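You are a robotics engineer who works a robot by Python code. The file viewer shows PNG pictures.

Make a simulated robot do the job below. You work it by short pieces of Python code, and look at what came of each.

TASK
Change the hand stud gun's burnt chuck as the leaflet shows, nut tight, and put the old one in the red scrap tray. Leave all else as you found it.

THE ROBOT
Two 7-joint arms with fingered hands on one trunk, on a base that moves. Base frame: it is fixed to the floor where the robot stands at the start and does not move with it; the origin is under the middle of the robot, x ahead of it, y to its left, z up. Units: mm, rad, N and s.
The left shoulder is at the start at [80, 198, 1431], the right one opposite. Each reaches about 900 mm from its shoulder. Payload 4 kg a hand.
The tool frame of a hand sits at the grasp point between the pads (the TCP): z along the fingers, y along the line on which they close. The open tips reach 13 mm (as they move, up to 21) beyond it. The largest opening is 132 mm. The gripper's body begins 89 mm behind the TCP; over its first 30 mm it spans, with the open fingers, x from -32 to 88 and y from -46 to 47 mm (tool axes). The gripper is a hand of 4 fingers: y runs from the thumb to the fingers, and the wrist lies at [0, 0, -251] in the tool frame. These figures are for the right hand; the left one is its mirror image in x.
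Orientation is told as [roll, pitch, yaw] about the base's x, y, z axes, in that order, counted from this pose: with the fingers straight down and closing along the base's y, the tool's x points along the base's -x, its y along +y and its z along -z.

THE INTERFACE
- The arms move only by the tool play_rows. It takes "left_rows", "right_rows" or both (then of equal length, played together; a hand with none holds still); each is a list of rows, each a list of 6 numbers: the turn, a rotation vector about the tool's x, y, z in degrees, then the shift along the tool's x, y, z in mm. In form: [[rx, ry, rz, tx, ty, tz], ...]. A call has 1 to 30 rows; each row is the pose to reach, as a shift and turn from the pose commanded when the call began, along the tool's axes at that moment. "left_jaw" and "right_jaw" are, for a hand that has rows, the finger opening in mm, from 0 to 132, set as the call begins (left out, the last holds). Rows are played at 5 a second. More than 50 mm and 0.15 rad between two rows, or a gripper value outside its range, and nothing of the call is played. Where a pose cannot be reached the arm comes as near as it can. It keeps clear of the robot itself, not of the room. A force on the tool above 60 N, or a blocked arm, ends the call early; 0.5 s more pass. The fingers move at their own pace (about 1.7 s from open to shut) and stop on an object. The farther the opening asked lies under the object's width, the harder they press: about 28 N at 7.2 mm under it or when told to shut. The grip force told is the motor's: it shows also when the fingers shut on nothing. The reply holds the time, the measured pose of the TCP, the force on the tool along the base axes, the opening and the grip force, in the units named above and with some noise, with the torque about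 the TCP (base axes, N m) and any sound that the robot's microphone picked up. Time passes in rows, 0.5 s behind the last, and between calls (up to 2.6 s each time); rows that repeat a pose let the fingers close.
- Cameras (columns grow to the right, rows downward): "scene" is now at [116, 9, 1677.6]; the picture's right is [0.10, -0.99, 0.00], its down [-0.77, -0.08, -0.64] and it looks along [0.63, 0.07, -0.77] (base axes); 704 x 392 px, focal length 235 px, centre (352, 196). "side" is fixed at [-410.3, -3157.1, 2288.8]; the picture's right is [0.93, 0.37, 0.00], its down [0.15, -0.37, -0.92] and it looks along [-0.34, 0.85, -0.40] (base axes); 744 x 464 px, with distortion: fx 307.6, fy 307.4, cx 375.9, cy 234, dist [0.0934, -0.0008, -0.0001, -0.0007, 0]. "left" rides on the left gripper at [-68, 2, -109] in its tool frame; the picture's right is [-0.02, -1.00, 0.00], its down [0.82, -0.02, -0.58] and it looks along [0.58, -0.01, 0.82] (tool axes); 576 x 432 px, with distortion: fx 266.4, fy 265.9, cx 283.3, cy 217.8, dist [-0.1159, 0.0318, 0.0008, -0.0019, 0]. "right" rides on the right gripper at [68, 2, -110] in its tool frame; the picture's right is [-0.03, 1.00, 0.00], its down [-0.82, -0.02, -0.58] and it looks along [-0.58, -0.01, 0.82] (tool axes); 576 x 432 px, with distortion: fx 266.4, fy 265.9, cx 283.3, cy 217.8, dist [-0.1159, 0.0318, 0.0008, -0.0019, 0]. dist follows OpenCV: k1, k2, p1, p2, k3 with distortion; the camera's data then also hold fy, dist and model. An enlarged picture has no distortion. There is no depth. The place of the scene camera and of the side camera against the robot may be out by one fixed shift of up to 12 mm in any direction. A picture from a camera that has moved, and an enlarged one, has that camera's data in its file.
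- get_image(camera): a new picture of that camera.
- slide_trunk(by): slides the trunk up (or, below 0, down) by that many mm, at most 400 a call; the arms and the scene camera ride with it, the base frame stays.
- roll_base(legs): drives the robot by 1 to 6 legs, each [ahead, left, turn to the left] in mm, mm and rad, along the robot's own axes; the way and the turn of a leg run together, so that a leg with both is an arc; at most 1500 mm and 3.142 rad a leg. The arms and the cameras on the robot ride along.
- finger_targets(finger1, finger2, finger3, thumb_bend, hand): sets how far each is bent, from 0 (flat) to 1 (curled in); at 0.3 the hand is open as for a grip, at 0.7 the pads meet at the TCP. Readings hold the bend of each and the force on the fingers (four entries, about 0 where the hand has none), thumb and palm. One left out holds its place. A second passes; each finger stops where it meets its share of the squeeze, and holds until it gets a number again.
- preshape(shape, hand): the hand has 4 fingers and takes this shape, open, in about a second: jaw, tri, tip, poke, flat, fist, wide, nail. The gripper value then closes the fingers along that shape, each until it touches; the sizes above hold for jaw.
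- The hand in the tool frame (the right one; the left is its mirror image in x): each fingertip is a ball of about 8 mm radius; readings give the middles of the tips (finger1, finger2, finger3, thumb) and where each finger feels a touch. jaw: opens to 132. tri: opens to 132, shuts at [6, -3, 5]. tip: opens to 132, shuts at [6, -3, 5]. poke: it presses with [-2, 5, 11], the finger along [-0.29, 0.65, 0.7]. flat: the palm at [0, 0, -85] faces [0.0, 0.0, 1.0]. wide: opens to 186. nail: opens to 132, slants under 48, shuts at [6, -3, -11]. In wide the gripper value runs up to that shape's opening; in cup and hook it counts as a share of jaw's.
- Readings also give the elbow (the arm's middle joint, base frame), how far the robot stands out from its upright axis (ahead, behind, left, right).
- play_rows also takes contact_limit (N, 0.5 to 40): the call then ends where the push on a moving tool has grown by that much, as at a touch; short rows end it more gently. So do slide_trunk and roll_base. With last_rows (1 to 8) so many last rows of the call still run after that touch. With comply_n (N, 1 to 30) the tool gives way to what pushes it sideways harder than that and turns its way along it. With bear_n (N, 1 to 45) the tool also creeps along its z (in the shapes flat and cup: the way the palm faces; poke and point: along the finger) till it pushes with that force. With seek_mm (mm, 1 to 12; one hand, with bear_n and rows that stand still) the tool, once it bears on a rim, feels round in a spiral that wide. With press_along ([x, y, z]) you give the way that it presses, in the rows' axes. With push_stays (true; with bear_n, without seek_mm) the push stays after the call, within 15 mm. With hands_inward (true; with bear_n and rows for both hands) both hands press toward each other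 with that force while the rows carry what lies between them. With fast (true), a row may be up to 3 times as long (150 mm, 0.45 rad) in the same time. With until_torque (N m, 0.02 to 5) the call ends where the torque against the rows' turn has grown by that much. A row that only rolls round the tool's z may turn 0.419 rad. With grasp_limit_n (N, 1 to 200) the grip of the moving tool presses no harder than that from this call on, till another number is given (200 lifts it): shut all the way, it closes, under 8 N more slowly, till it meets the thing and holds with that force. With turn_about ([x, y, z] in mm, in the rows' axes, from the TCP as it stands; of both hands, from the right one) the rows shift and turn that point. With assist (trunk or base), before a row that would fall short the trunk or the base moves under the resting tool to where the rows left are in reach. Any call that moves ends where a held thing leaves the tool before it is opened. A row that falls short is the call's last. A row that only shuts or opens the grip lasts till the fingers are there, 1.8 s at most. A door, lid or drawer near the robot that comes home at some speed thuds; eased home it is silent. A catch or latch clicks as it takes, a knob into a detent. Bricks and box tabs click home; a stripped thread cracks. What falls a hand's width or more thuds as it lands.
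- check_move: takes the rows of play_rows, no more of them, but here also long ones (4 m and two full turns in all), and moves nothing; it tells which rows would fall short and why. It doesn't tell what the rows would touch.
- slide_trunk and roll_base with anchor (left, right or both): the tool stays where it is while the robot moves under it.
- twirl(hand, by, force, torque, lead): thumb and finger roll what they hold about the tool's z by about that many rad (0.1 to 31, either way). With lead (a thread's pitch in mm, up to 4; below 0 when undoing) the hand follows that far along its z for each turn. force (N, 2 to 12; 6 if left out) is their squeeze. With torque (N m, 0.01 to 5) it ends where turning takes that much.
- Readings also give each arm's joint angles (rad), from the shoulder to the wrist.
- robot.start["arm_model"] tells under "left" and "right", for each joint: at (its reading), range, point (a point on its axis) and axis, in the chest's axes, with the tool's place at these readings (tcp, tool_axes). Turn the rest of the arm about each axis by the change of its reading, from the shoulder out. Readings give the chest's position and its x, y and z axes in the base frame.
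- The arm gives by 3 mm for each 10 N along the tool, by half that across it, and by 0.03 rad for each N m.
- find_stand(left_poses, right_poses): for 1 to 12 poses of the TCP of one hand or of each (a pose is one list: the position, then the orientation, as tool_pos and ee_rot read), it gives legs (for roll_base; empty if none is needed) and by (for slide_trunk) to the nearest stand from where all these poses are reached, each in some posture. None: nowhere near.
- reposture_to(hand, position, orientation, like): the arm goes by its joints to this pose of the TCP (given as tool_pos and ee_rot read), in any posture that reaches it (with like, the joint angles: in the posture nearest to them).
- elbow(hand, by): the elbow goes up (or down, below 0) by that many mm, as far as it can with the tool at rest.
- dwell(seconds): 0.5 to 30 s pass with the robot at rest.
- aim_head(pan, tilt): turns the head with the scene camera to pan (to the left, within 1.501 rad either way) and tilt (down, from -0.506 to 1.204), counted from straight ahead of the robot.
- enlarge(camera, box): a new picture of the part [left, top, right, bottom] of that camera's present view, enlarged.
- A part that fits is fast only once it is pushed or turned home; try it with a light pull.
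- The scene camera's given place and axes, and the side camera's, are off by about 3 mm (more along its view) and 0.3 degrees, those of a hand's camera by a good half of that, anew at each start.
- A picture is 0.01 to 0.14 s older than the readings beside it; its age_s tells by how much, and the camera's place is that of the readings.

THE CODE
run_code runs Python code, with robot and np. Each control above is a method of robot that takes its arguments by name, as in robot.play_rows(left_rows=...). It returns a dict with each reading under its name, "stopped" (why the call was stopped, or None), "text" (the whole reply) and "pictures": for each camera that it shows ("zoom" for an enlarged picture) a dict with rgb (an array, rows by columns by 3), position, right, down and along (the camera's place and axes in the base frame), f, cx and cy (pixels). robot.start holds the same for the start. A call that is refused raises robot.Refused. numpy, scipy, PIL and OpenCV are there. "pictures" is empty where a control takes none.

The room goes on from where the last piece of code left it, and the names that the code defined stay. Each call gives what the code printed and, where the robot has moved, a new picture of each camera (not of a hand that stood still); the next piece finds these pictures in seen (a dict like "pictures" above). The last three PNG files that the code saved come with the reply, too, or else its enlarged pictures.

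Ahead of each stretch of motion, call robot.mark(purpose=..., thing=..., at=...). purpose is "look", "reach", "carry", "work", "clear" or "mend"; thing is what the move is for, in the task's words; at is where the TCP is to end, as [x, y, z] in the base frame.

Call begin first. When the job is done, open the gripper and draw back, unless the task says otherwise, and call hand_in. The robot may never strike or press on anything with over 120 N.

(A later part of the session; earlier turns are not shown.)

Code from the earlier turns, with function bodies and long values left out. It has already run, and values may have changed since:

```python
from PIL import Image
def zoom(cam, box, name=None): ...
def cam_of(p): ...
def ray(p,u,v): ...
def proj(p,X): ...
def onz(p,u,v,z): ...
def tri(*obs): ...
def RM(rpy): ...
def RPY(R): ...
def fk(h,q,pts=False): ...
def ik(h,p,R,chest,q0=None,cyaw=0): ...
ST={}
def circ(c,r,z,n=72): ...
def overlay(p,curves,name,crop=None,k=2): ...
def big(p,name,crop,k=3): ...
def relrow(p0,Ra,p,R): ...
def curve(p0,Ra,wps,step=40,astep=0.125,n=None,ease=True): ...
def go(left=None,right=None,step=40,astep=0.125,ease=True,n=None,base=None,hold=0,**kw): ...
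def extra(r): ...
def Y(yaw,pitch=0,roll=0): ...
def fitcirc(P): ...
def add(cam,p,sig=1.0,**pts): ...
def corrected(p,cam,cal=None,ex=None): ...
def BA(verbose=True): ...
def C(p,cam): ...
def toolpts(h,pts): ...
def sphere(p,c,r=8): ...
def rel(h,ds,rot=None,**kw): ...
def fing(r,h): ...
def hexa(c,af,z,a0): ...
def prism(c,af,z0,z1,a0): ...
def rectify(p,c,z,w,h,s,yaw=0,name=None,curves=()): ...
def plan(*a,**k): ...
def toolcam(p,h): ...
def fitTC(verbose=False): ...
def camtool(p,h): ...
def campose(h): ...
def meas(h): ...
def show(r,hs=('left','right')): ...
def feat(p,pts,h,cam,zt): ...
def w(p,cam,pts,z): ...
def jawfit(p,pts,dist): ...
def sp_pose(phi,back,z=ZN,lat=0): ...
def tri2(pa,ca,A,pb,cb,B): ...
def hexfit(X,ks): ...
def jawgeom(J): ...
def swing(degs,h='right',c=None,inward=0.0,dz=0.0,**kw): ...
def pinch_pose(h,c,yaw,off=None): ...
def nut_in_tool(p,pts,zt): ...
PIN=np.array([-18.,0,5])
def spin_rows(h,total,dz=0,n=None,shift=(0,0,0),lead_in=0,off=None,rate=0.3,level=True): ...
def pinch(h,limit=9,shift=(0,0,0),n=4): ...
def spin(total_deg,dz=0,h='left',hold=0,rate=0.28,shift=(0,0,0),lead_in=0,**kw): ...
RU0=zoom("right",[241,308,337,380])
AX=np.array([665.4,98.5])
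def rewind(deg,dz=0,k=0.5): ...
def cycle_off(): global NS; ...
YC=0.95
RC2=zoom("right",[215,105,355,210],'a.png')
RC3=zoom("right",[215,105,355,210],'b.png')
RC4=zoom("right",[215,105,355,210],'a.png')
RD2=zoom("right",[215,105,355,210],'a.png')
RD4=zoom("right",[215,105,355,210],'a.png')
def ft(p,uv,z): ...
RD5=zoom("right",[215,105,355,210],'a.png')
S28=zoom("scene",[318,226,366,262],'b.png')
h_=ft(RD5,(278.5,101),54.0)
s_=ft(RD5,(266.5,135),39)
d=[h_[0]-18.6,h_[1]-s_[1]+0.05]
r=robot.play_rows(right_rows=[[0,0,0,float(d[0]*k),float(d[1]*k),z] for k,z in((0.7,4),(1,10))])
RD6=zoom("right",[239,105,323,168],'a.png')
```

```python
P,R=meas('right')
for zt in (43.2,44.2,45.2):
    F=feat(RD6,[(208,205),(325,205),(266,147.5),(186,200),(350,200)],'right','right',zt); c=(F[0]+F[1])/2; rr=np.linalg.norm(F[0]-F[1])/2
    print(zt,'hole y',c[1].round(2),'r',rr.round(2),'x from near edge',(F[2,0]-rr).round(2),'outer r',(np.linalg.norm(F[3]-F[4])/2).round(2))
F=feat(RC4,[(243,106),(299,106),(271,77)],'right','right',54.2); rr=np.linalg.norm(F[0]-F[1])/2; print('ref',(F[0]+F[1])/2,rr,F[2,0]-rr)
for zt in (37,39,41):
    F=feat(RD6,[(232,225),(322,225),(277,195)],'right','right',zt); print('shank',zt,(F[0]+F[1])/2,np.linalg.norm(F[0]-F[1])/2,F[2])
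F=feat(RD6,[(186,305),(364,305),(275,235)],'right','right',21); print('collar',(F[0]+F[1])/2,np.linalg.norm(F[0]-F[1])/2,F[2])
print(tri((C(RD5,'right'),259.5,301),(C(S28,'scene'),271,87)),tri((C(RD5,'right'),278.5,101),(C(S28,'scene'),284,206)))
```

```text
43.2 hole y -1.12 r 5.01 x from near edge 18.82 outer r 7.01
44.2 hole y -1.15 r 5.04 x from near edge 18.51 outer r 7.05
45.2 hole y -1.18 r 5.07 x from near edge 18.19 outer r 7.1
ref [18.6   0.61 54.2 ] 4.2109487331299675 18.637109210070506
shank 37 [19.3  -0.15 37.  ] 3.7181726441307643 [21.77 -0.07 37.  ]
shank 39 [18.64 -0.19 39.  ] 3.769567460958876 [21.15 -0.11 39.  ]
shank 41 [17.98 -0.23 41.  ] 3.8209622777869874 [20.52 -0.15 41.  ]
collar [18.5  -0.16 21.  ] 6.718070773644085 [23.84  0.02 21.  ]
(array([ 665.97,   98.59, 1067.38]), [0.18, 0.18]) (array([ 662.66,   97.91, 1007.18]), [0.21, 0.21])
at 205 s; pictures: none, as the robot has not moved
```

```python
robot.mark(purpose="work",thing="new chuck",at=[675,113,1026.5])
r=robot.play_rows(right_rows=[[0,0,0,-0.3,-1.0,z] for z in (1,3,6,9,12,15,18,20,22,24,25.5)],contact_limit=4); show(r,['right']); fing(r,'right'); extra(r)
RD7=zoom("right",[215,105,355,210],'a.png')
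S30=zoom("scene",[318,226,366,262],'b.png')
```

```text
stopped: None t 207.3
right pos [675.4, 115.1, 1024.1] rot [0.003, 0.0, 0.948] F [-0.3, 0.0, 2.2] M [-0.04, 0.03, 0.01] open 3.6 grip 9.9
   avg-pose [ 674.93  113.94 1023.32] [0.0022, 0.0011, 0.9476] meanF None
 tips [[17.6, 9.8, 6.3], [-17.8, 4.9, 4.1], [-17.9, -5.4, 4.2], [17.8, -10.8, 4.9]] ff [10.7, 0.1, 0.1, 0.1, 10.6, 0.1] {'right_touch': [[19.5, 4.6, 6.0], None, None, [17.2, -5.6, 4.8]]}
  >> right joints allow a turn about the tool's z of: [2.967, -3.491]
at 207 s; pictures: scene, right, side, a.png, b.png
```

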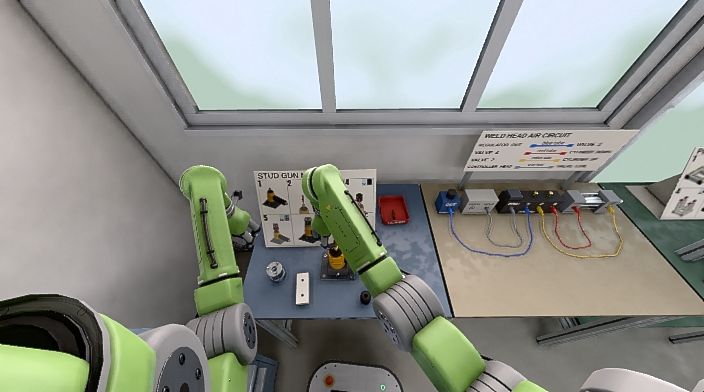

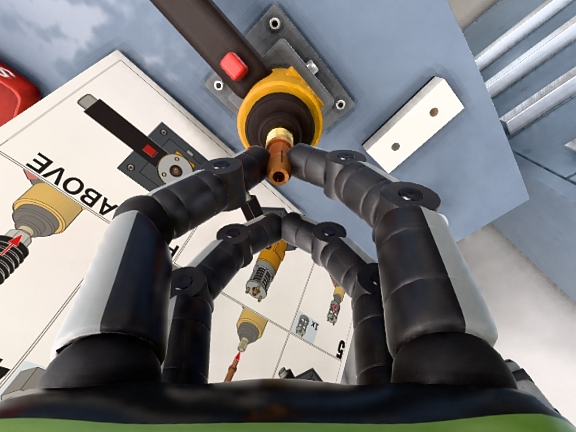

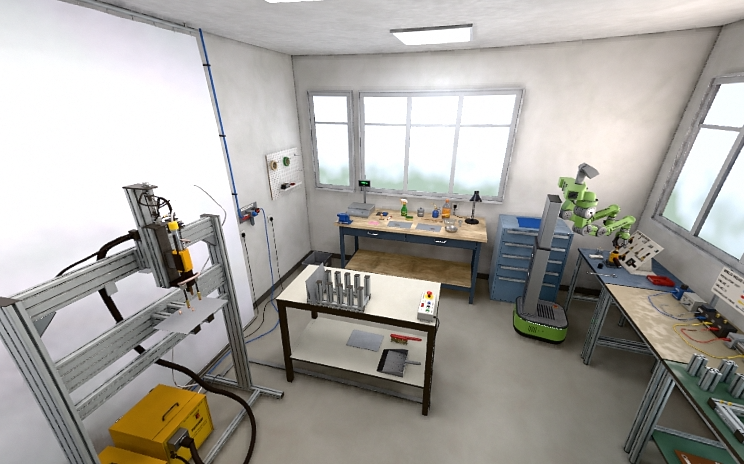

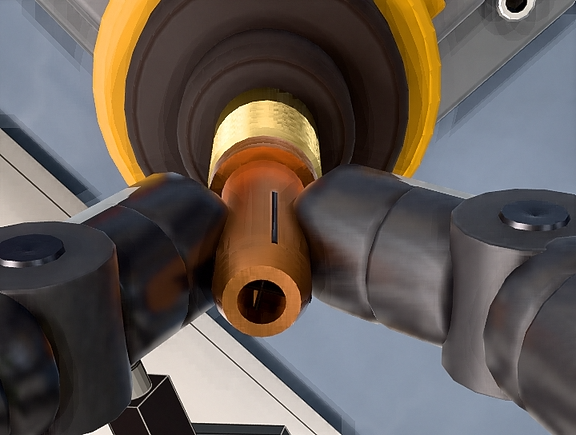

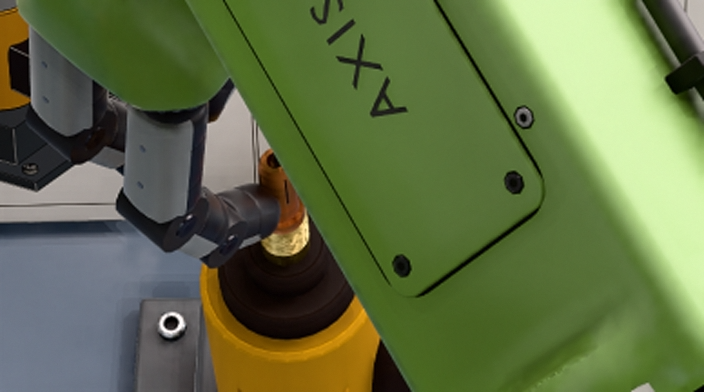

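```python
r=rel('right',[[0,0,0]]*4,bear_n=6); fing(r,'right')
RD8=zoom("right",[215,105,355,210],'b.png')
robot.mark(purpose="clear",thing="new chuck",at=[546,-69,1045])
r=rel('right',[[0,0,1.5]]*2,right_jaw=26,grasp_limit_n=200)
RD9=zoom("right",[215,105,355,210],'a.png')
```

```text
stopped: None t 208.3
right pos [675.2, 115.3, 1023.6] rot [0.003, 0.002, 0.948] F [-0.8, -1.2, 5.4] M [-0.1, 0.09, 0.08] open 3.9 grip 9.9
   avg-pose [ 674.76  114.19 1022.81] [0.0017, 0.0023, 0.9476] meanF [-1.06, -0.96, 5.08]
  >> right joints allow a turn about the tool's z of: [2.967, -3.491]
 tips [[17.8, 8.7, 5.1], [-17.8, 4.9, 4.1], [-17.9, -5.4, 4.2], [17.8, -10.8, 4.9]] ff [11.0, 0.0, 0.0, 0.0, 11.6, 0.0] {'right_touch': [[18.6, 3.8, 5.5], None, None, [18.0, -5.6, 5.7]]}
stopped: None t 209.3
right pos [674.5, 113.2, 1022.7] rot [0.005, 0.002, 0.95] F [0.3, 0.0, 1.2] M [-0.02, 0.01, 0.02] open 22.4 grip 0.1
   avg-pose [ 674.56  113.25 1022.35] [0.0038, 0.0016, 0.9493] meanF None
  >> right joints allow a turn about the tool's z of: [2.967, -3.491]
at 209 s; pictures: scene, right, side, b.png, a.png
```

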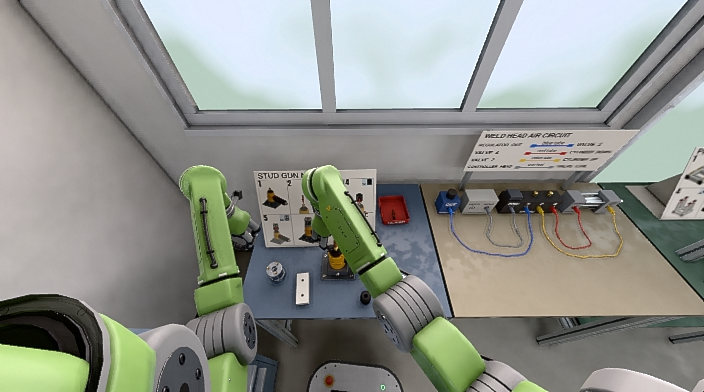

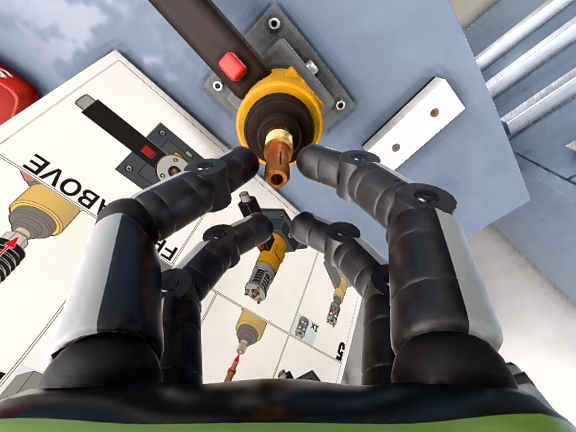

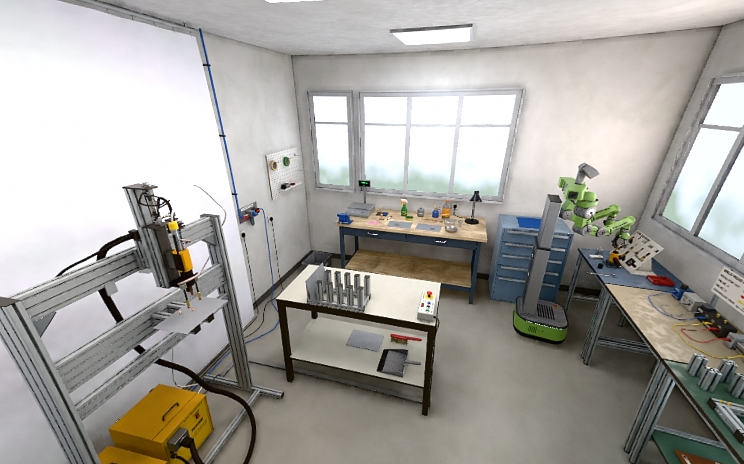

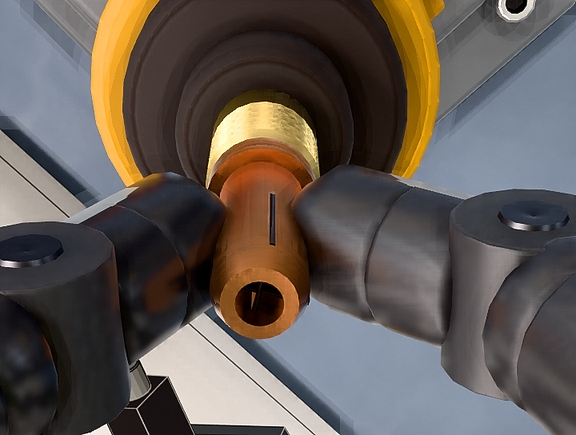

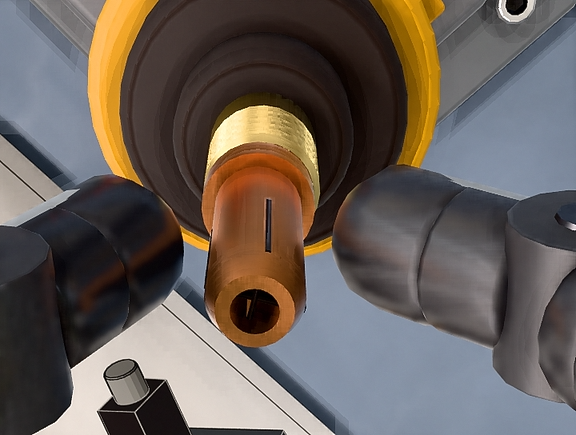

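```python
robot.mark(purpose="carry",thing="chuck nut",at=[647.6,98,1012])
P,R=meas('right')
r=go(right=[([P[0],P[1],1042],None),([P[0]-3,P[1]-4,1060],None),([600,10,1058],None),([546,-69,1045],Y(0.95))],
     left=[([640,290,1055],None),([646,170,1062],None),([647.6,98.05,1058],Y(0.037))],step=30,right_jaw=36)
fing(r,'left')
LN11=zoom("left",[200,100,370,228],'a.png')
RU4=zoom("right",[241,308,337,380],'b.png')
S31=zoom("scene",[318,222,366,258],'c.png')
```

```text
stopped: None t 212.6
left pos [646.4, 99.2, 1058.6] rot [-0.003, -0.001, 0.034] F [0.5, 0.0, -0.5] M [-0.05, -0.01, 0.01] open 10.1 grip 8.7
right pos [547.3, -68.2, 1045.3] rot [0.007, 0.001, 0.95] F [0.1, 0.0, 0.6] M [-0.01, 0.01, 0.01] open 35.9 grip 0.0
   avg-pose [ 646.95   98.85 1058.57] [-0.0024, -0.0005, 0.0336] meanF None
   avg-pose [ 546.37  -69.06 1045.2 ] [0.0044, 0.0005, 0.9495] meanF None
  >> left joints allow a turn about the tool's z of: [6.109, 0.0]
  >> right joints allow a turn about the tool's z of: [3.142, -2.967]
 tips [[-17.8, 14.4, 4.1], [18.1, 5.0, 3.7], [18.9, -4.6, 5.2], [-18.4, -15.0, 4.7]] ff [8.2, 0.0, 0.1, 0.0, 8.2, 0.0] {'left_touch': [[-18.2, 8.8, 5.1], None, None, [-19.5, -10.3, 4.5]]}
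at 213 s; pictures: scene, right, left, side, a.png, b.png, c.png
```

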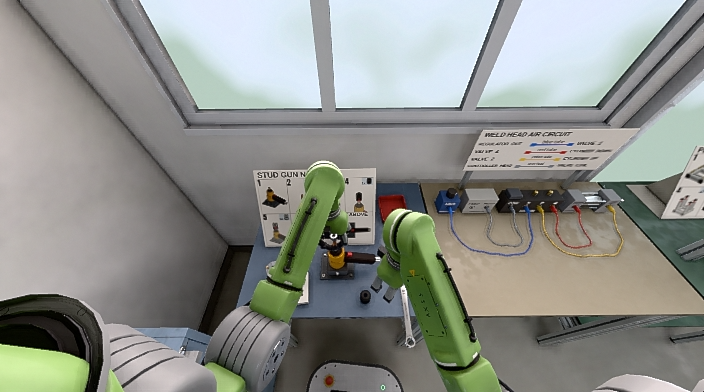

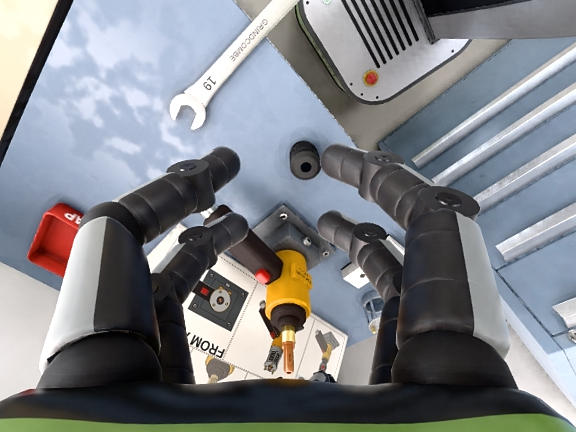

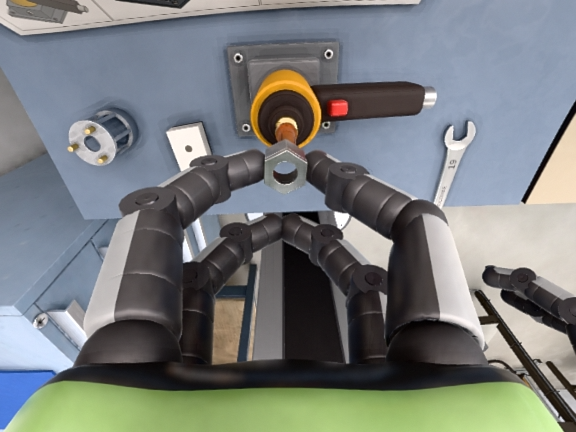

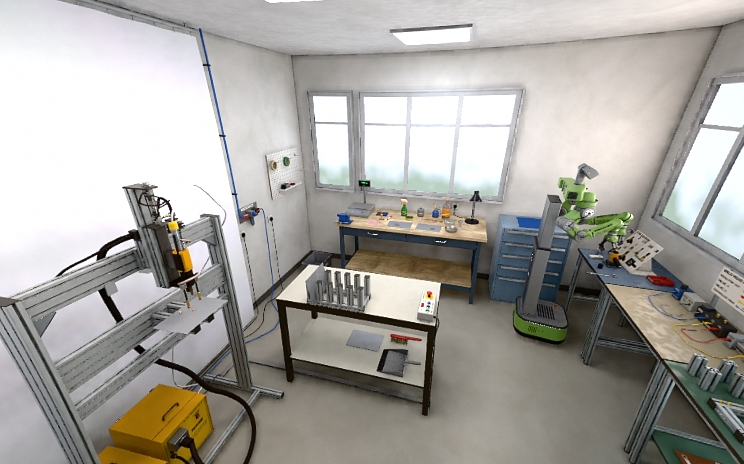

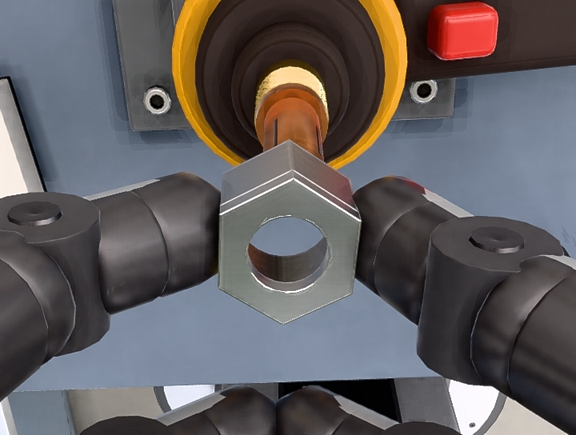

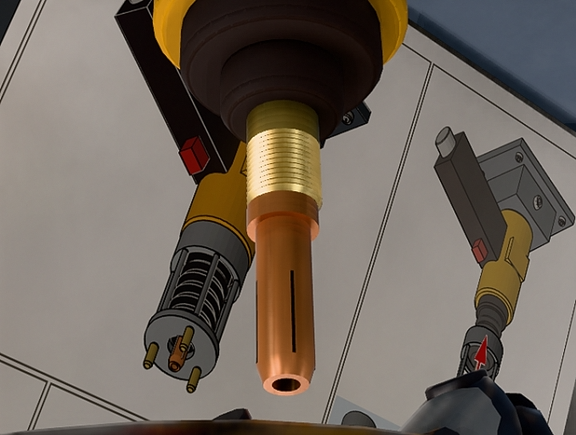

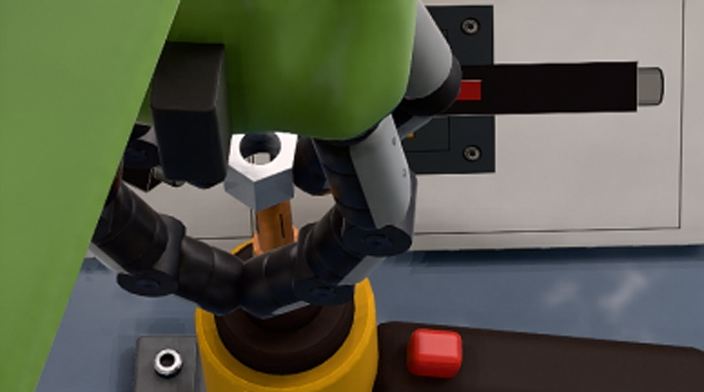

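```python
rows=[[0,0,0,-1.1,-0.55,z] for z in (3,8,12,16,20,24,28,32,36,40,43,45,47,49,50.5)]
r=robot.play_rows(left_rows=rows,contact_limit=3); show(r,['left']); fing(r,'left'); extra(r)
LN12=zoom("left",[200,100,370,228],'a.png')
RU5=zoom("right",[241,308,337,380],'b.png')
```

```text
stopped: stopped in row 11 (left hand): the force on the tool changed by as much as was asked; the commanded pose now lies on the row's line, as far along as the tool got t 215.3
left pos [646.6, 98.9, 1019.4] rot [-0.003, -0.001, 0.034] F [0.7, 0.5, -0.5] M [0.01, 0.03, 0.01] open 10.4 grip 9.0
   avg-pose [ 648.31   99.12 1019.47] [-0.0016, -0.0005, 0.0345] meanF None
 tips [[-18.1, 13.7, 3.8], [18.1, 5.0, 3.7], [18.9, -4.6, 5.2], [-18.4, -15.0, 4.7]] ff [8.4, 0.0, 0.0, 0.0, 8.5, 0.1] {'left_touch': [[-18.7, 8.8, 4.7], None, None, [-18.9, -10.1, 4.8]]}
  >> left joints allow a turn about the tool's z of: [6.109, -0.175]
  >> stopped in row 11 (left hand): the force on the tool changed by as much as was asked; the commanded pose now lies on the row's line, as far along as the tool got
at 215 s; pictures: scene, left, side, a.png, b.png
```

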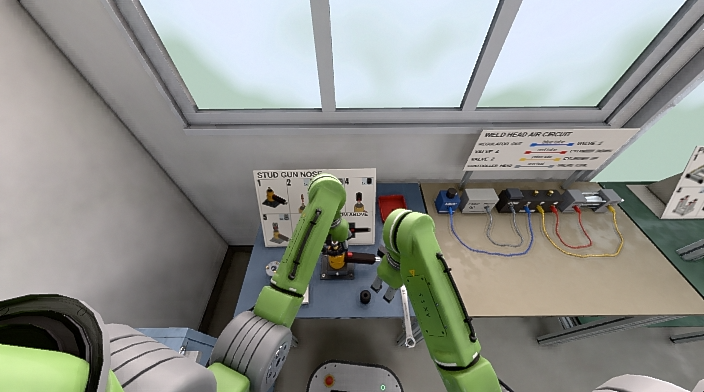

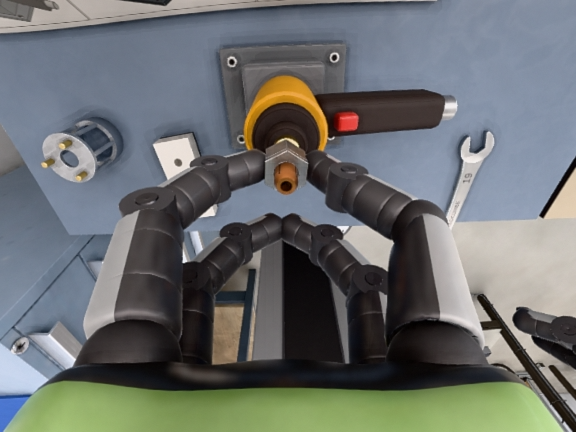

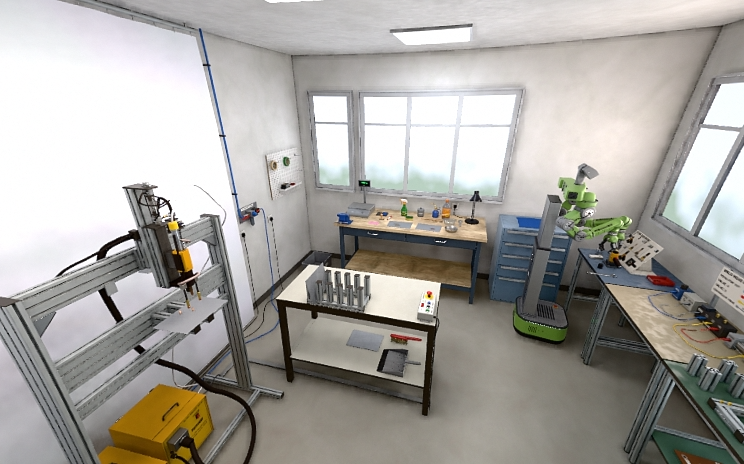

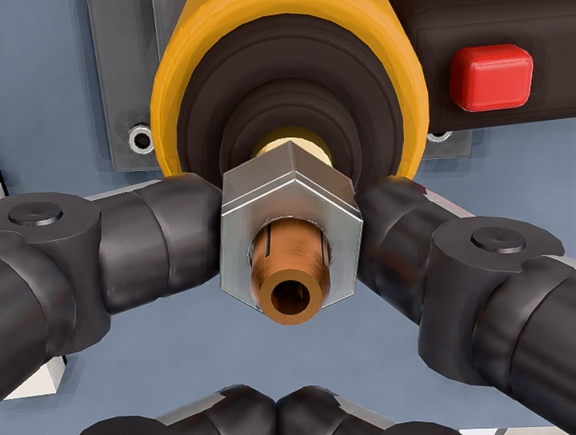

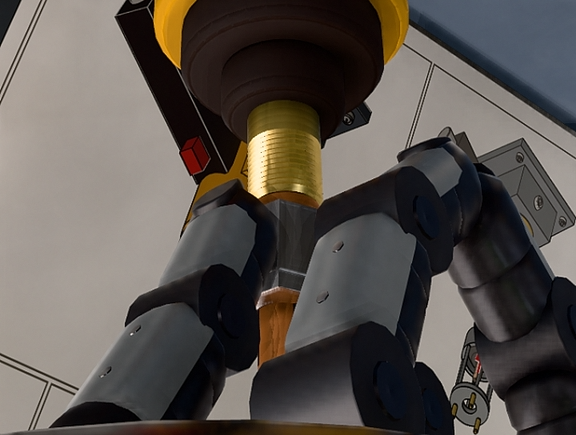

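```python
robot.mark(purpose="work",thing="chuck nut",at=[647.6,98,1011])
r=robot.play_rows(left_rows=[[0,0,0,0,0,0]]*3,bear_n=4,seek_mm=1.5); show(r,['left']); fing(r,'left'); extra(r)
LN13=zoom("left",[200,100,370,228],'a.png')
RU6=zoom("right",[241,308,337,380],'b.png')
```

```text
stopped: None t 232.8
left pos [647.2, 96.1, 1009.0] rot [-0.001, -0.026, 0.043] F [-2.7, 1.6, 4.2] M [0.03, -0.07, 0.0] open 9.6 grip 9.1
   avg-pose [ 647.5    95.91 1009.72] [-0.0006, -0.0249, 0.0431] meanF [-0.84, -0.08, 2.51]
 tips [[-18.1, 16.2, 6.1], [18.1, 5.0, 3.7], [18.9, -4.6, 5.2], [-18.1, -14.1, 4.9]] ff [9.9, 0.1, 0.0, 0.1, 8.2, 0.0] {'left_touch': [[-17.6, 9.7, 5.1], None, None, [-18.4, -8.6, 4.9]], 'the left tool went since the first touch': [-0.3, -2.4, -5.8]}
  >> left joints allow a turn about the tool's z of: [6.109, -0.349]
  >> the left tool went since the first touch: [-0.3, -2.4, -5.8]
at 233 s; pictures: scene, left, side, a.png, b.png
```

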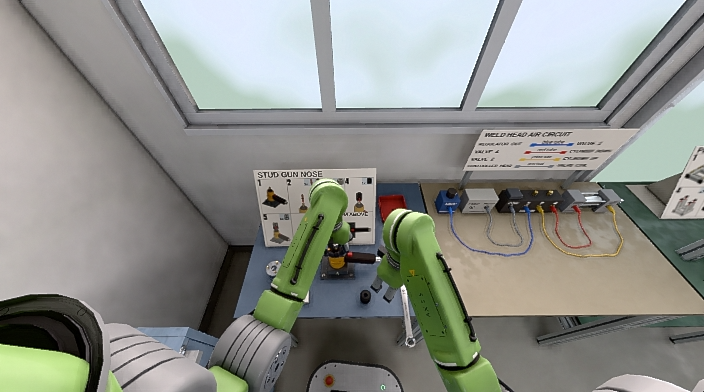

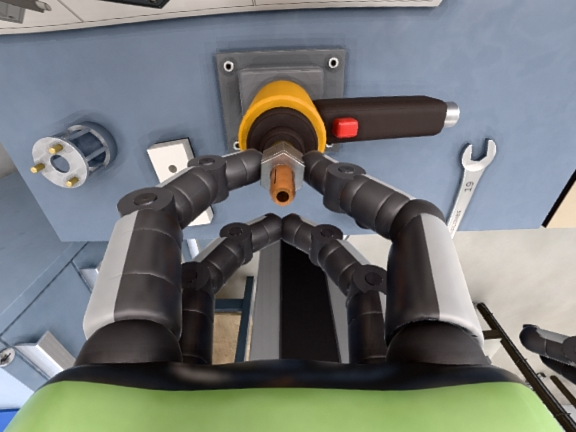

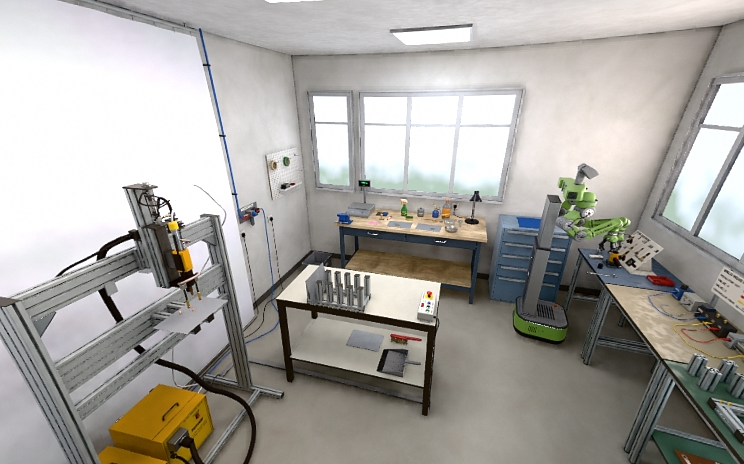

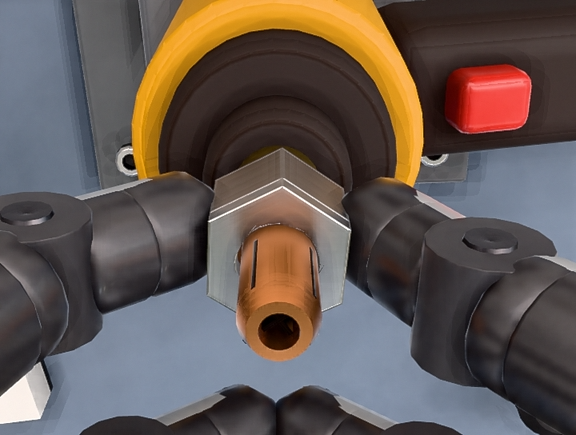

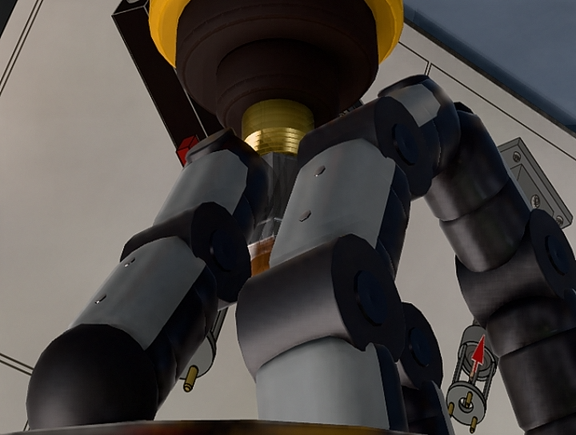

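```python
P,R=meas('left'); c=P+R@PIN; sh=np.r_[0.8*(AX-c[:2]),0]; print(c,sh)
r=spin(-300,dz=-1.0,hold=2,shift=sh,lead_in=2,until_torque=0.15)
NS=1
LN14=zoom("left",[200,100,370,228],'a.png')
RU7=zoom("right",[241,308,337,380],'b.png')
```

```text
[ 665.6    96.68 1005.17] [-0.16  1.45  0.  ]
stopped: None t 238.3
left pos [657.0, 82.4, 1008.8] rot [-0.001, -0.004, 1.091] F [-2.2, -1.2, 4.4] M [0.06, -0.04, 0.08] open 10.0 grip 8.7
   avg-pose [ 658.12   82.23 1008.61] [-0.0009, -0.0036, 1.09] meanF [-2.13, -0.83, 3.49]
 tips [[-17.8, 15.4, 4.4], [18.1, 5.0, 3.7], [18.9, -4.6, 5.2], [-18.1, -14.1, 4.9]] ff [9.7, 0.0, 0.1, 0.1, 8.1, 0.0] {'left_touch': [[-17.9, 10.0, 3.7], None, None, [-18.4, -9.5, 4.7]]}
  >> left joints allow a turn about the tool's z of: [0.873, -5.411]
pinch [ 666.45   98.2  1003.67] q7 -2.009
at 238 s; pictures: scene, left, side, a.png, b.png
```

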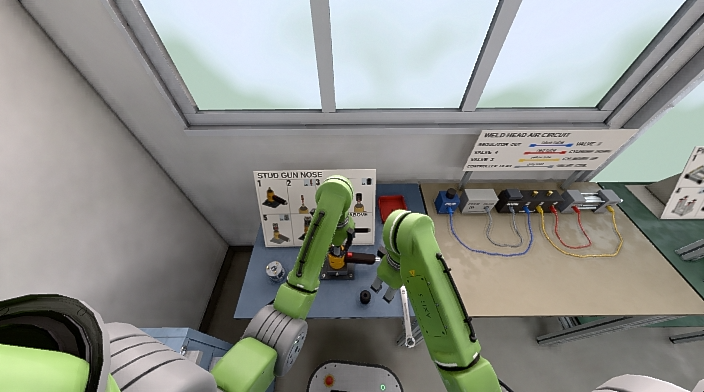

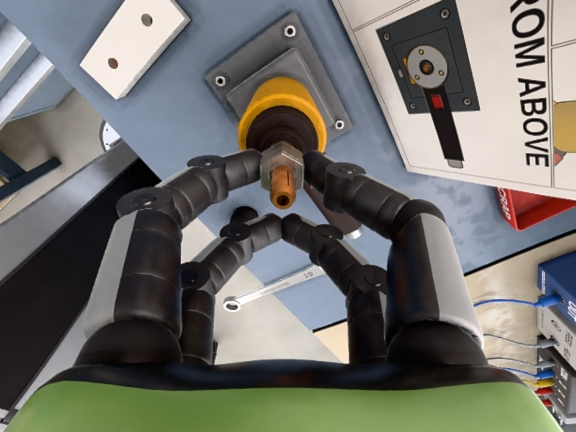

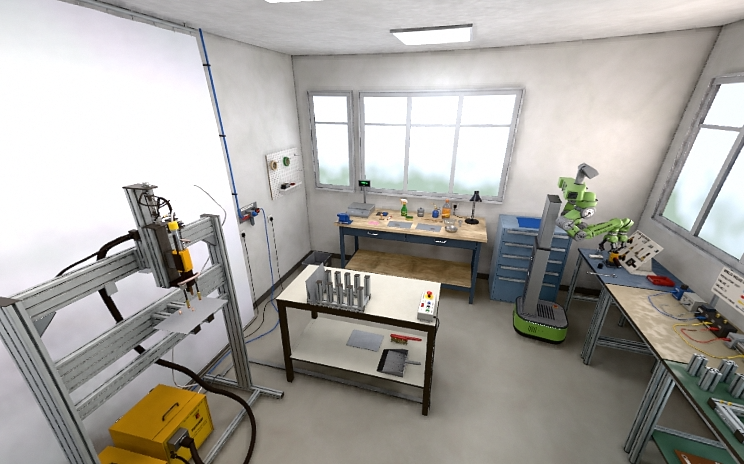

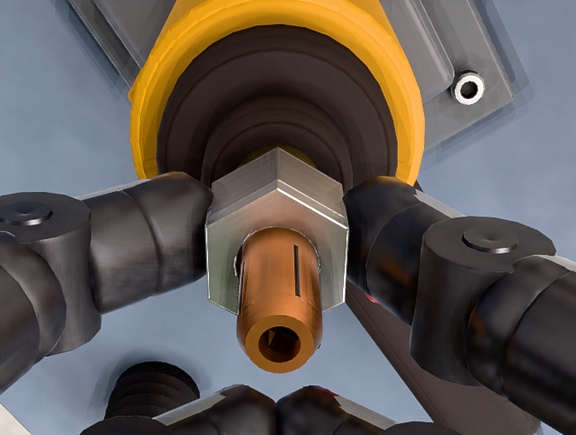

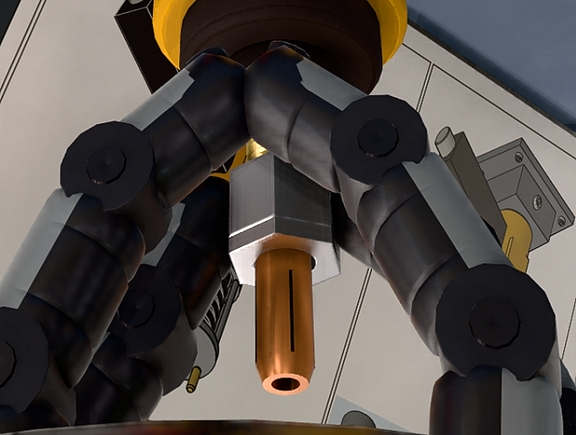

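```python
def cycle_on(zmid,deg=-300):
    P,R=meas('left'); zc=(P+R@PIN)[2]-0.3*max(0,(ST.get('left_mean force') or [0,0,0])[2])
    r=rewind(300,dz=float(np.clip(zmid-zc,-2,3)))
    a=zoom("right",[241,308,337,380])
    r=pinch('left',9)
    r=spin(deg,dz=-1.3,hold=2,until_torque=0.15)
    return r,a,zoom("right",[241,308,337,380])
pics=[]
for i in range(2):
    r,a,b=cycle_on(1005.8-0.9*i); NS+=1; pics.append(b['rgb'][:,180:400])
    if r['stopped']: break
LN15=zoom("left",[200,100,370,228],'c.png')
Image.fromarray(np.hstack([RU0['rgb'][:,180:400],RU7['rgb'][:,180:400]]+pics)).save('b.png')
```

```text
stopped: None t 242.8
left pos [647.9, 97.7, 1011.2] rot [-0.001, 0.004, 0.041] F [1.2, 0.0, 0.5] M [0.01, -0.01, -0.01] open 33.5 grip 0.1
   avg-pose [ 647.96   97.43 1011.66] [-0.0004, 0.0049, 0.0411] meanF None
  >> left joints allow a turn about the tool's z of: [6.109, -0.175]
pinch [ 665.92   98.16 1006.58] q7 2.683
stopped: None t 244.7
left pos [647.9, 97.5, 1010.7] rot [-0.001, 0.006, 0.041] F [-0.5, -1.0, 0.0] M [-0.02, 0.0, -0.01] open 10.3 grip 3.4
   avg-pose [ 647.93   97.27 1010.87] [-0.0012, 0.0053, 0.0421] meanF [-0.4, 0.03, 0.14]
 tips [[-18.1, 17.1, 4.6], [18.4, 7.1, 5.7], [18.5, -5.6, 5.3], [-18.0, -15.7, 5.4]] ff [0.9, 0.1, 0.1, 0.1, 1.2, 0.0] {'left_touch': [[-18.4, 10.2, 4.9], None, None, [-18.3, -9.0, 4.5]]}
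  >> left joints allow a turn about the tool's z of: [6.109, -0.175]
stopped: None t 249.3
left pos [655.2, 82.3, 1008.0] rot [-0.003, 0.005, 1.084] F [-1.0, -0.2, 2.5] M [0.06, 0.0, 0.01] open 9.1 grip 8.7
   avg-pose [ 656.76   81.92 1008.28] [-0.0023, 0.0041, 1.0836] meanF [-0.85, -0.31, 1.71]
 tips [[-17.2, 14.6, 5.1], [17.7, 6.5, 4.9], [17.7, -4.7, 5.2], [-19.0, -15.6, 5.0]] ff [8.8, 0.0, 0.0, 0.0, 8.8, 0.0] {'left_touch': [[-18.8, 10.5, 5.6], None, None, [-18.7, -9.0, 5.1]]}
  >> left joints allow a turn about the tool's z of: [0.873, -5.411]
pinch [ 665.19   97.81 1003.21] q7 -2.149
stopped: None t 253.2
left pos [645.8, 98.4, 1010.0] rot [0.002, 0.005, 0.046] F [1.1, 0.2, -0.1] M [0.0, -0.01, -0.02] open 34.8 grip 0.1
   avg-pose [ 647.04   97.77 1010.68] [0.0021, 0.0042, 0.0454] meanF None
  >> left joints allow a turn about the tool's z of: [6.109, -0.175]
pinch [ 665.     98.59 1005.61] q7 2.742
stopped: None t 255.3
left pos [646.0, 98.6, 1010.3] rot [-0.002, 0.001, 0.041] F [-0.2, -0.9, 1.4] M [-0.02, 0.0, -0.06] open 9.5 grip 6.9
   avg-pose [ 647.25   97.93 1011.04] [-0.0006, 0.0016, 0.0409] meanF [0.03, -0.14, -0.04]
 tips [[-17.9, 15.9, 5.2], [18.4, 6.7, 6.4], [17.7, -7.5, 6.2], [-18.6, -16.8, 5.9]] ff [0.7, 0.1, 0.1, 0.0, 1.4, 0.0] {'left_touch': [[-18.5, 8.8, 5.7], None, None, [-18.3, -9.7, 4.6]]}
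  >> left joints allow a turn about the tool's z of: [6.109, -0.175]
stopped: None t 259.9
left pos [656.6, 84.1, 1008.1] rot [0.002, -0.003, 1.085] F [-3.8, -1.5, 0.8] M [0.03, 0.04, 0.07] open 9.6 grip 9.0
   avg-pose [ 657.5    83.02 1008.74] [0.0019, -0.0026, 1.0843] meanF [-2.8, -1.49, 0.62]
 tips [[-18.8, 14.5, 5.1], [17.6, 6.2, 5.1], [17.7, -4.9, 5.2], [-18.8, -14.9, 5.2]] ff [9.2, 0.1, 0.1, 0.1, 6.4, 0.0] {'left_touch': [[-18.4, 9.1, 5.1], None, None, [-17.8, -9.4, 4.7]]}
  >> left joints allow a turn about the tool's z of: [0.873, -5.411]
pinch [ 665.91   98.95 1003.78] q7 -2.075
at 260 s; pictures: scene, side, c.png, b.png
```

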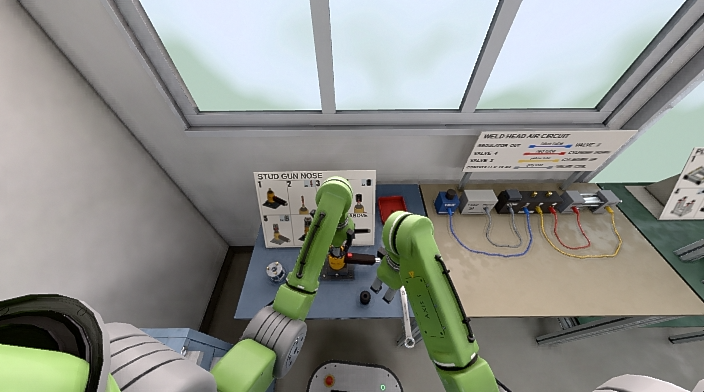

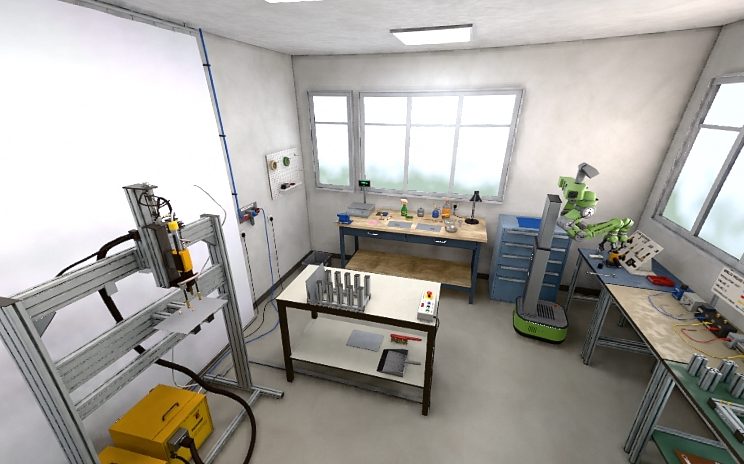

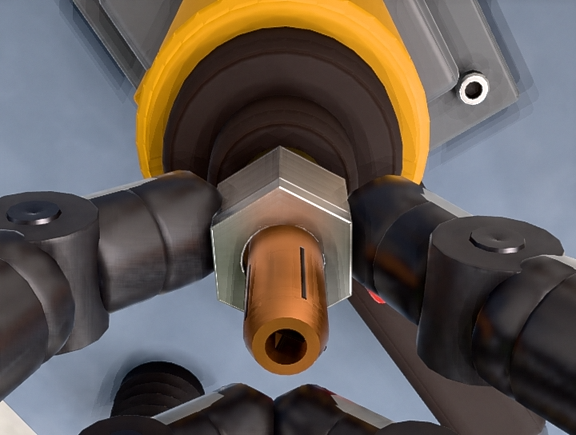

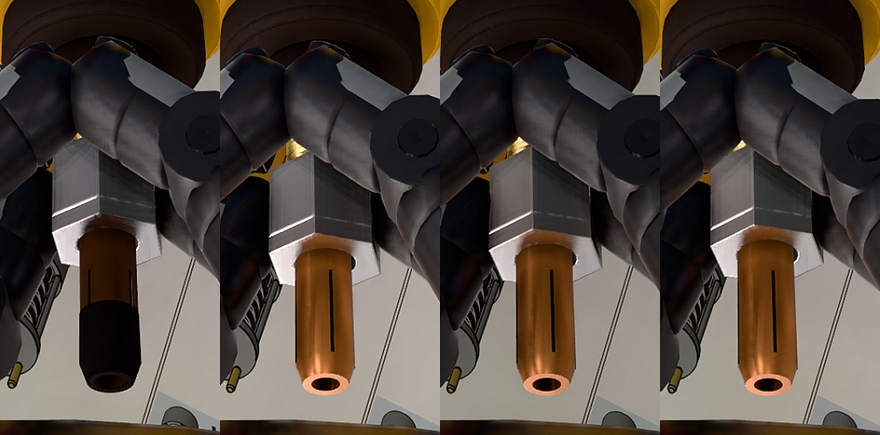

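```python
pics=[]
for i in range(2):
    r,a,b=cycle_on(1004.3-0.8*i); NS+=1; pics.append(b['rgb'][:,180:400])
    if r['stopped']: break
LN15=zoom("left",[200,100,370,228],'c.png')
Image.fromarray(np.hstack([RU0['rgb'][:,180:400]]+pics)).save('b.png')
```

```text
stopped: None t 263.6
left pos [646.8, 97.4, 1009.5] rot [0.006, -0.006, 0.045] F [-1.4, -0.1, -0.9] M [0.02, 0.02, 0.01] open 32.3 grip 0.1
   avg-pose [ 648.03   96.48 1009.8 ] [0.0051, -0.0054, 0.0437] meanF None
  >> left joints allow a turn about the tool's z of: [6.109, -0.349]
pinch [ 666.04   97.29 1004.89] q7 2.698
stopped: None t 265.5
left pos [647.1, 97.8, 1009.3] rot [0.003, -0.005, 0.04] F [0.3, -0.8, 0.6] M [-0.03, 0.01, 0.03] open 8.3 grip 8.6
   avg-pose [ 647.53   97.24 1009.39] [0.0034, -0.005, 0.0392] meanF [0.0, -0.12, 0.24]
 tips [[-17.5, 15.4, 5.2], [18.2, 6.3, 4.3], [18.0, -4.3, 3.6], [-19.2, -14.6, 5.0]] ff [7.8, 0.0, 0.0, 0.1, 8.5, 0.0] {'left_touch': [[-19.2, 10.4, 4.8], None, None, [-17.6, -9.2, 4.9]]}
  >> left joints allow a turn about the tool's z of: [6.109, -0.349]
stopped: None t 270.4
left pos [656.9, 82.8, 1008.4] rot [0.001, 0.001, 1.093] F [-1.0, 0.2, 0.1] M [-0.02, 0.0, 0.0] open 8.2 grip 9.2
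   avg-pose [ 658.29   83.   1008.6 ] [0.0016, 0.0003, 1.0932] meanF [-0.87, -0.07, 0.34]
 tips [[-17.6, 15.9, 4.5], [18.2, 6.3, 4.3], [18.0, -4.3, 3.6], [-18.7, -14.3, 4.5]] ff [9.0, 0.0, 0.0, 0.1, 8.2, 0.0] {'left_touch': [[-18.8, 10.2, 4.5], None, None, [-18.4, -9.0, 5.5]]}
  >> left joints allow a turn about the tool's z of: [0.873, -5.585]
pinch [ 666.56   98.99 1003.59] q7 -2.152
stopped: None t 274.3
left pos [647.1, 97.9, 1009.8] rot [0.001, 0.003, 0.045] F [0.9, -1.0, -0.1] M [-0.01, 0.01, 0.0] open 30.9 grip 0.0
   avg-pose [ 647.64   97.12 1009.4 ] [-0.0, 0.0034, 0.0451] meanF None
  >> left joints allow a turn about the tool's z of: [6.109, -0.349]
pinch [ 665.6    97.93 1004.33] q7 2.684
stopped: None t 276.0
left pos [646.9, 98.2, 1009.4] rot [-0.002, 0.003, 0.041] F [-0.1, -0.1, 0.5] M [0.02, 0.03, 0.01] open 10.5 grip 9.1
   avg-pose [ 647.58   98.25 1009.03] [-0.0018, 0.0038, 0.0415] meanF [0.03, -0.46, 0.21]
 tips [[-18.3, 13.8, 4.8], [17.9, 7.1, 4.2], [17.9, -3.6, 4.2], [-19.1, -16.3, 4.8]] ff [7.0, 0.1, 0.0, 0.0, 7.3, 0.0] {'left_touch': [[-19.2, 8.5, 5.1], None, None, [-18.0, -10.3, 4.1]]}
  >> left joints allow a turn about the tool's z of: [6.109, -0.349]
stopped: None t 281.7
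left pos [654.6, 84.1, 1006.9] rot [-0.001, -0.009, 1.086] F [1.9, 5.1, 1.0] M [0.06, -0.01, 0.16] open 10.4 grip 9.2
   avg-pose [ 656.37   83.76 1007.84] [-0.0004, -0.0079, 1.0844] meanF [1.69, 5.38, 1.7]
 tips [[-18.4, 14.9, 5.6], [17.9, 7.1, 4.2], [17.9, -3.6, 4.2], [-19.1, -16.3, 4.8]] ff [9.3, 0.0, 0.0, 0.0, 10.1, 0.0] {'left_touch': [[-19.1, 9.8, 5.2], None, None, [-17.7, -10.8, 5.1]]}
  >> left joints allow a turn about the tool's z of: [0.873, -5.585]
pinch [ 664.81   99.7  1002.98] q7 -2.173
at 282 s; pictures: scene, side, c.png, b.png
```

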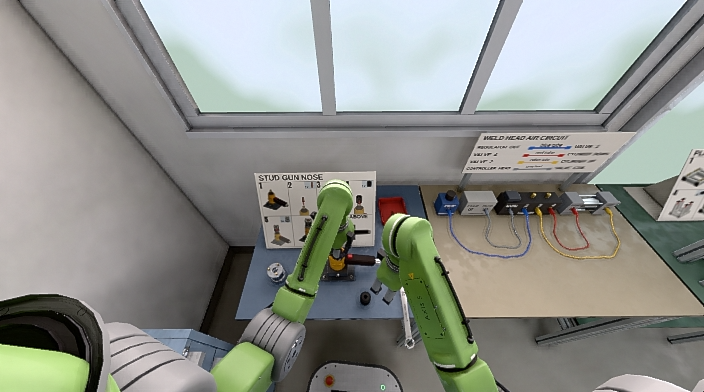

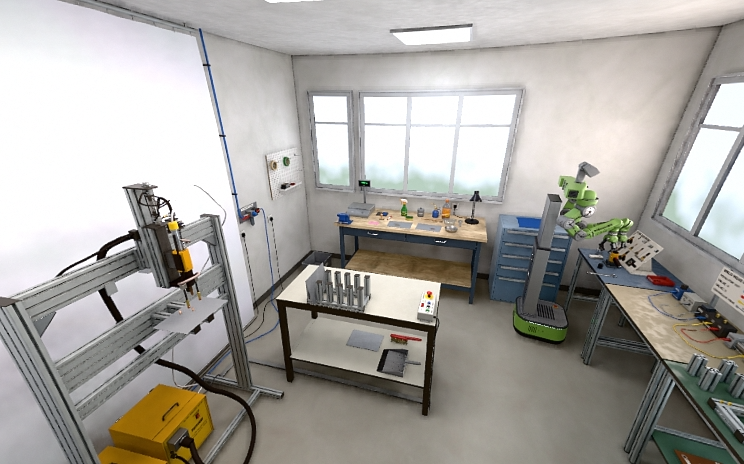

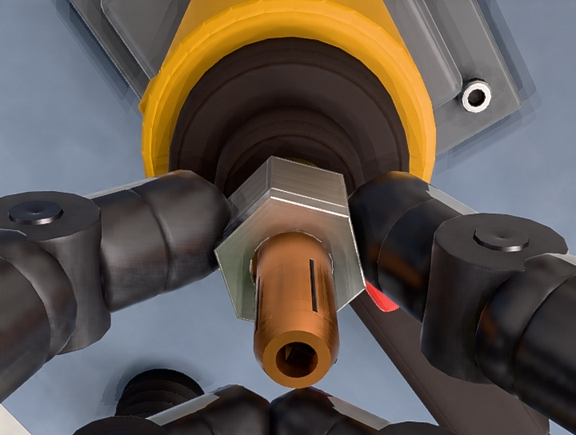

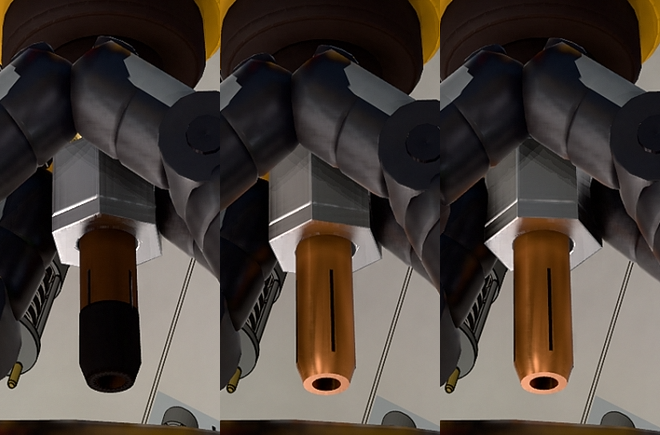

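```python
robot.mark(purpose="clear",thing="chuck nut",at=[612,308,1000])
r=rel('left',[[0,0,0]]*2,left_jaw=40,grasp_limit_n=200)
LN16=zoom("left",[200,100,370,228],'c.png'); RU8=zoom("right",[241,308,337,380])
P,R=meas('left'); YL2=-1.46+np.pi
robot.mark(purpose="reach",thing="spanner",at=[490,-147,847])
r=go(left=[([P[0],P[1],1035],R),([P[0],P[1]+3,1060],R),([635,200,1055],Y(1.45)),([612,308,1000],Y(YL2))],
     right=[([520,-115,985],Y(0.5)),([492,-145,905],Y(0.12)),([489.8,-147,864],Y(0.0904))],right_jaw=30,left_jaw=76,step=34)
print(r['left_joint angles'])
RK1=zoom("right",[170,60,400,380],'a.png')
S32=zoom("scene",[318,232,366,268],'b.png')
```

```text
stopped: None t 284.5
left pos [654.8, 84.2, 1007.4] rot [0.003, -0.009, 1.081] F [1.2, -0.1, -0.5] M [-0.01, -0.02, 0.03] open 40.3 grip 0.0
   avg-pose [ 656.31   84.26 1007.62] [0.0031, -0.0088, 1.0809] meanF [0.13, 0.61, 0.1]
  >> left joints allow a turn about the tool's z of: [0.873, -5.585]
stopped: None t 287.6
left pos [609.4, 305.6, 996.6] rot [0.004, 0.008, 1.69] F [0.6, 0.2, 0.3] M [0.0, -0.01, -0.02] open 75.4 grip 0.0
right pos [490.3, -145.4, 860.1] rot [0.002, -0.001, 0.089] F [0.0, -0.4, -0.2] M [-0.02, -0.01, 0.04] open 30.8 grip 0.0
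   avg-pose [611.07 305.92 996.7 ] [0.0036, 0.0083, 1.6896] meanF None
   avg-pose [ 489.5  -145.74  859.95] [0.0015, -0.0005, 0.0879] meanF None
  >> left joints allow a turn about the tool's z of: [0.873, -2.443]
  >> right joints allow a turn about the tool's z of: [1.92, -4.189]
[0.325, -0.539, 1.215, 1.234, 0.97, -2.47, -2.381]
at 288 s; pictures: scene, right, left, side, c.png, a.png, b.png
```

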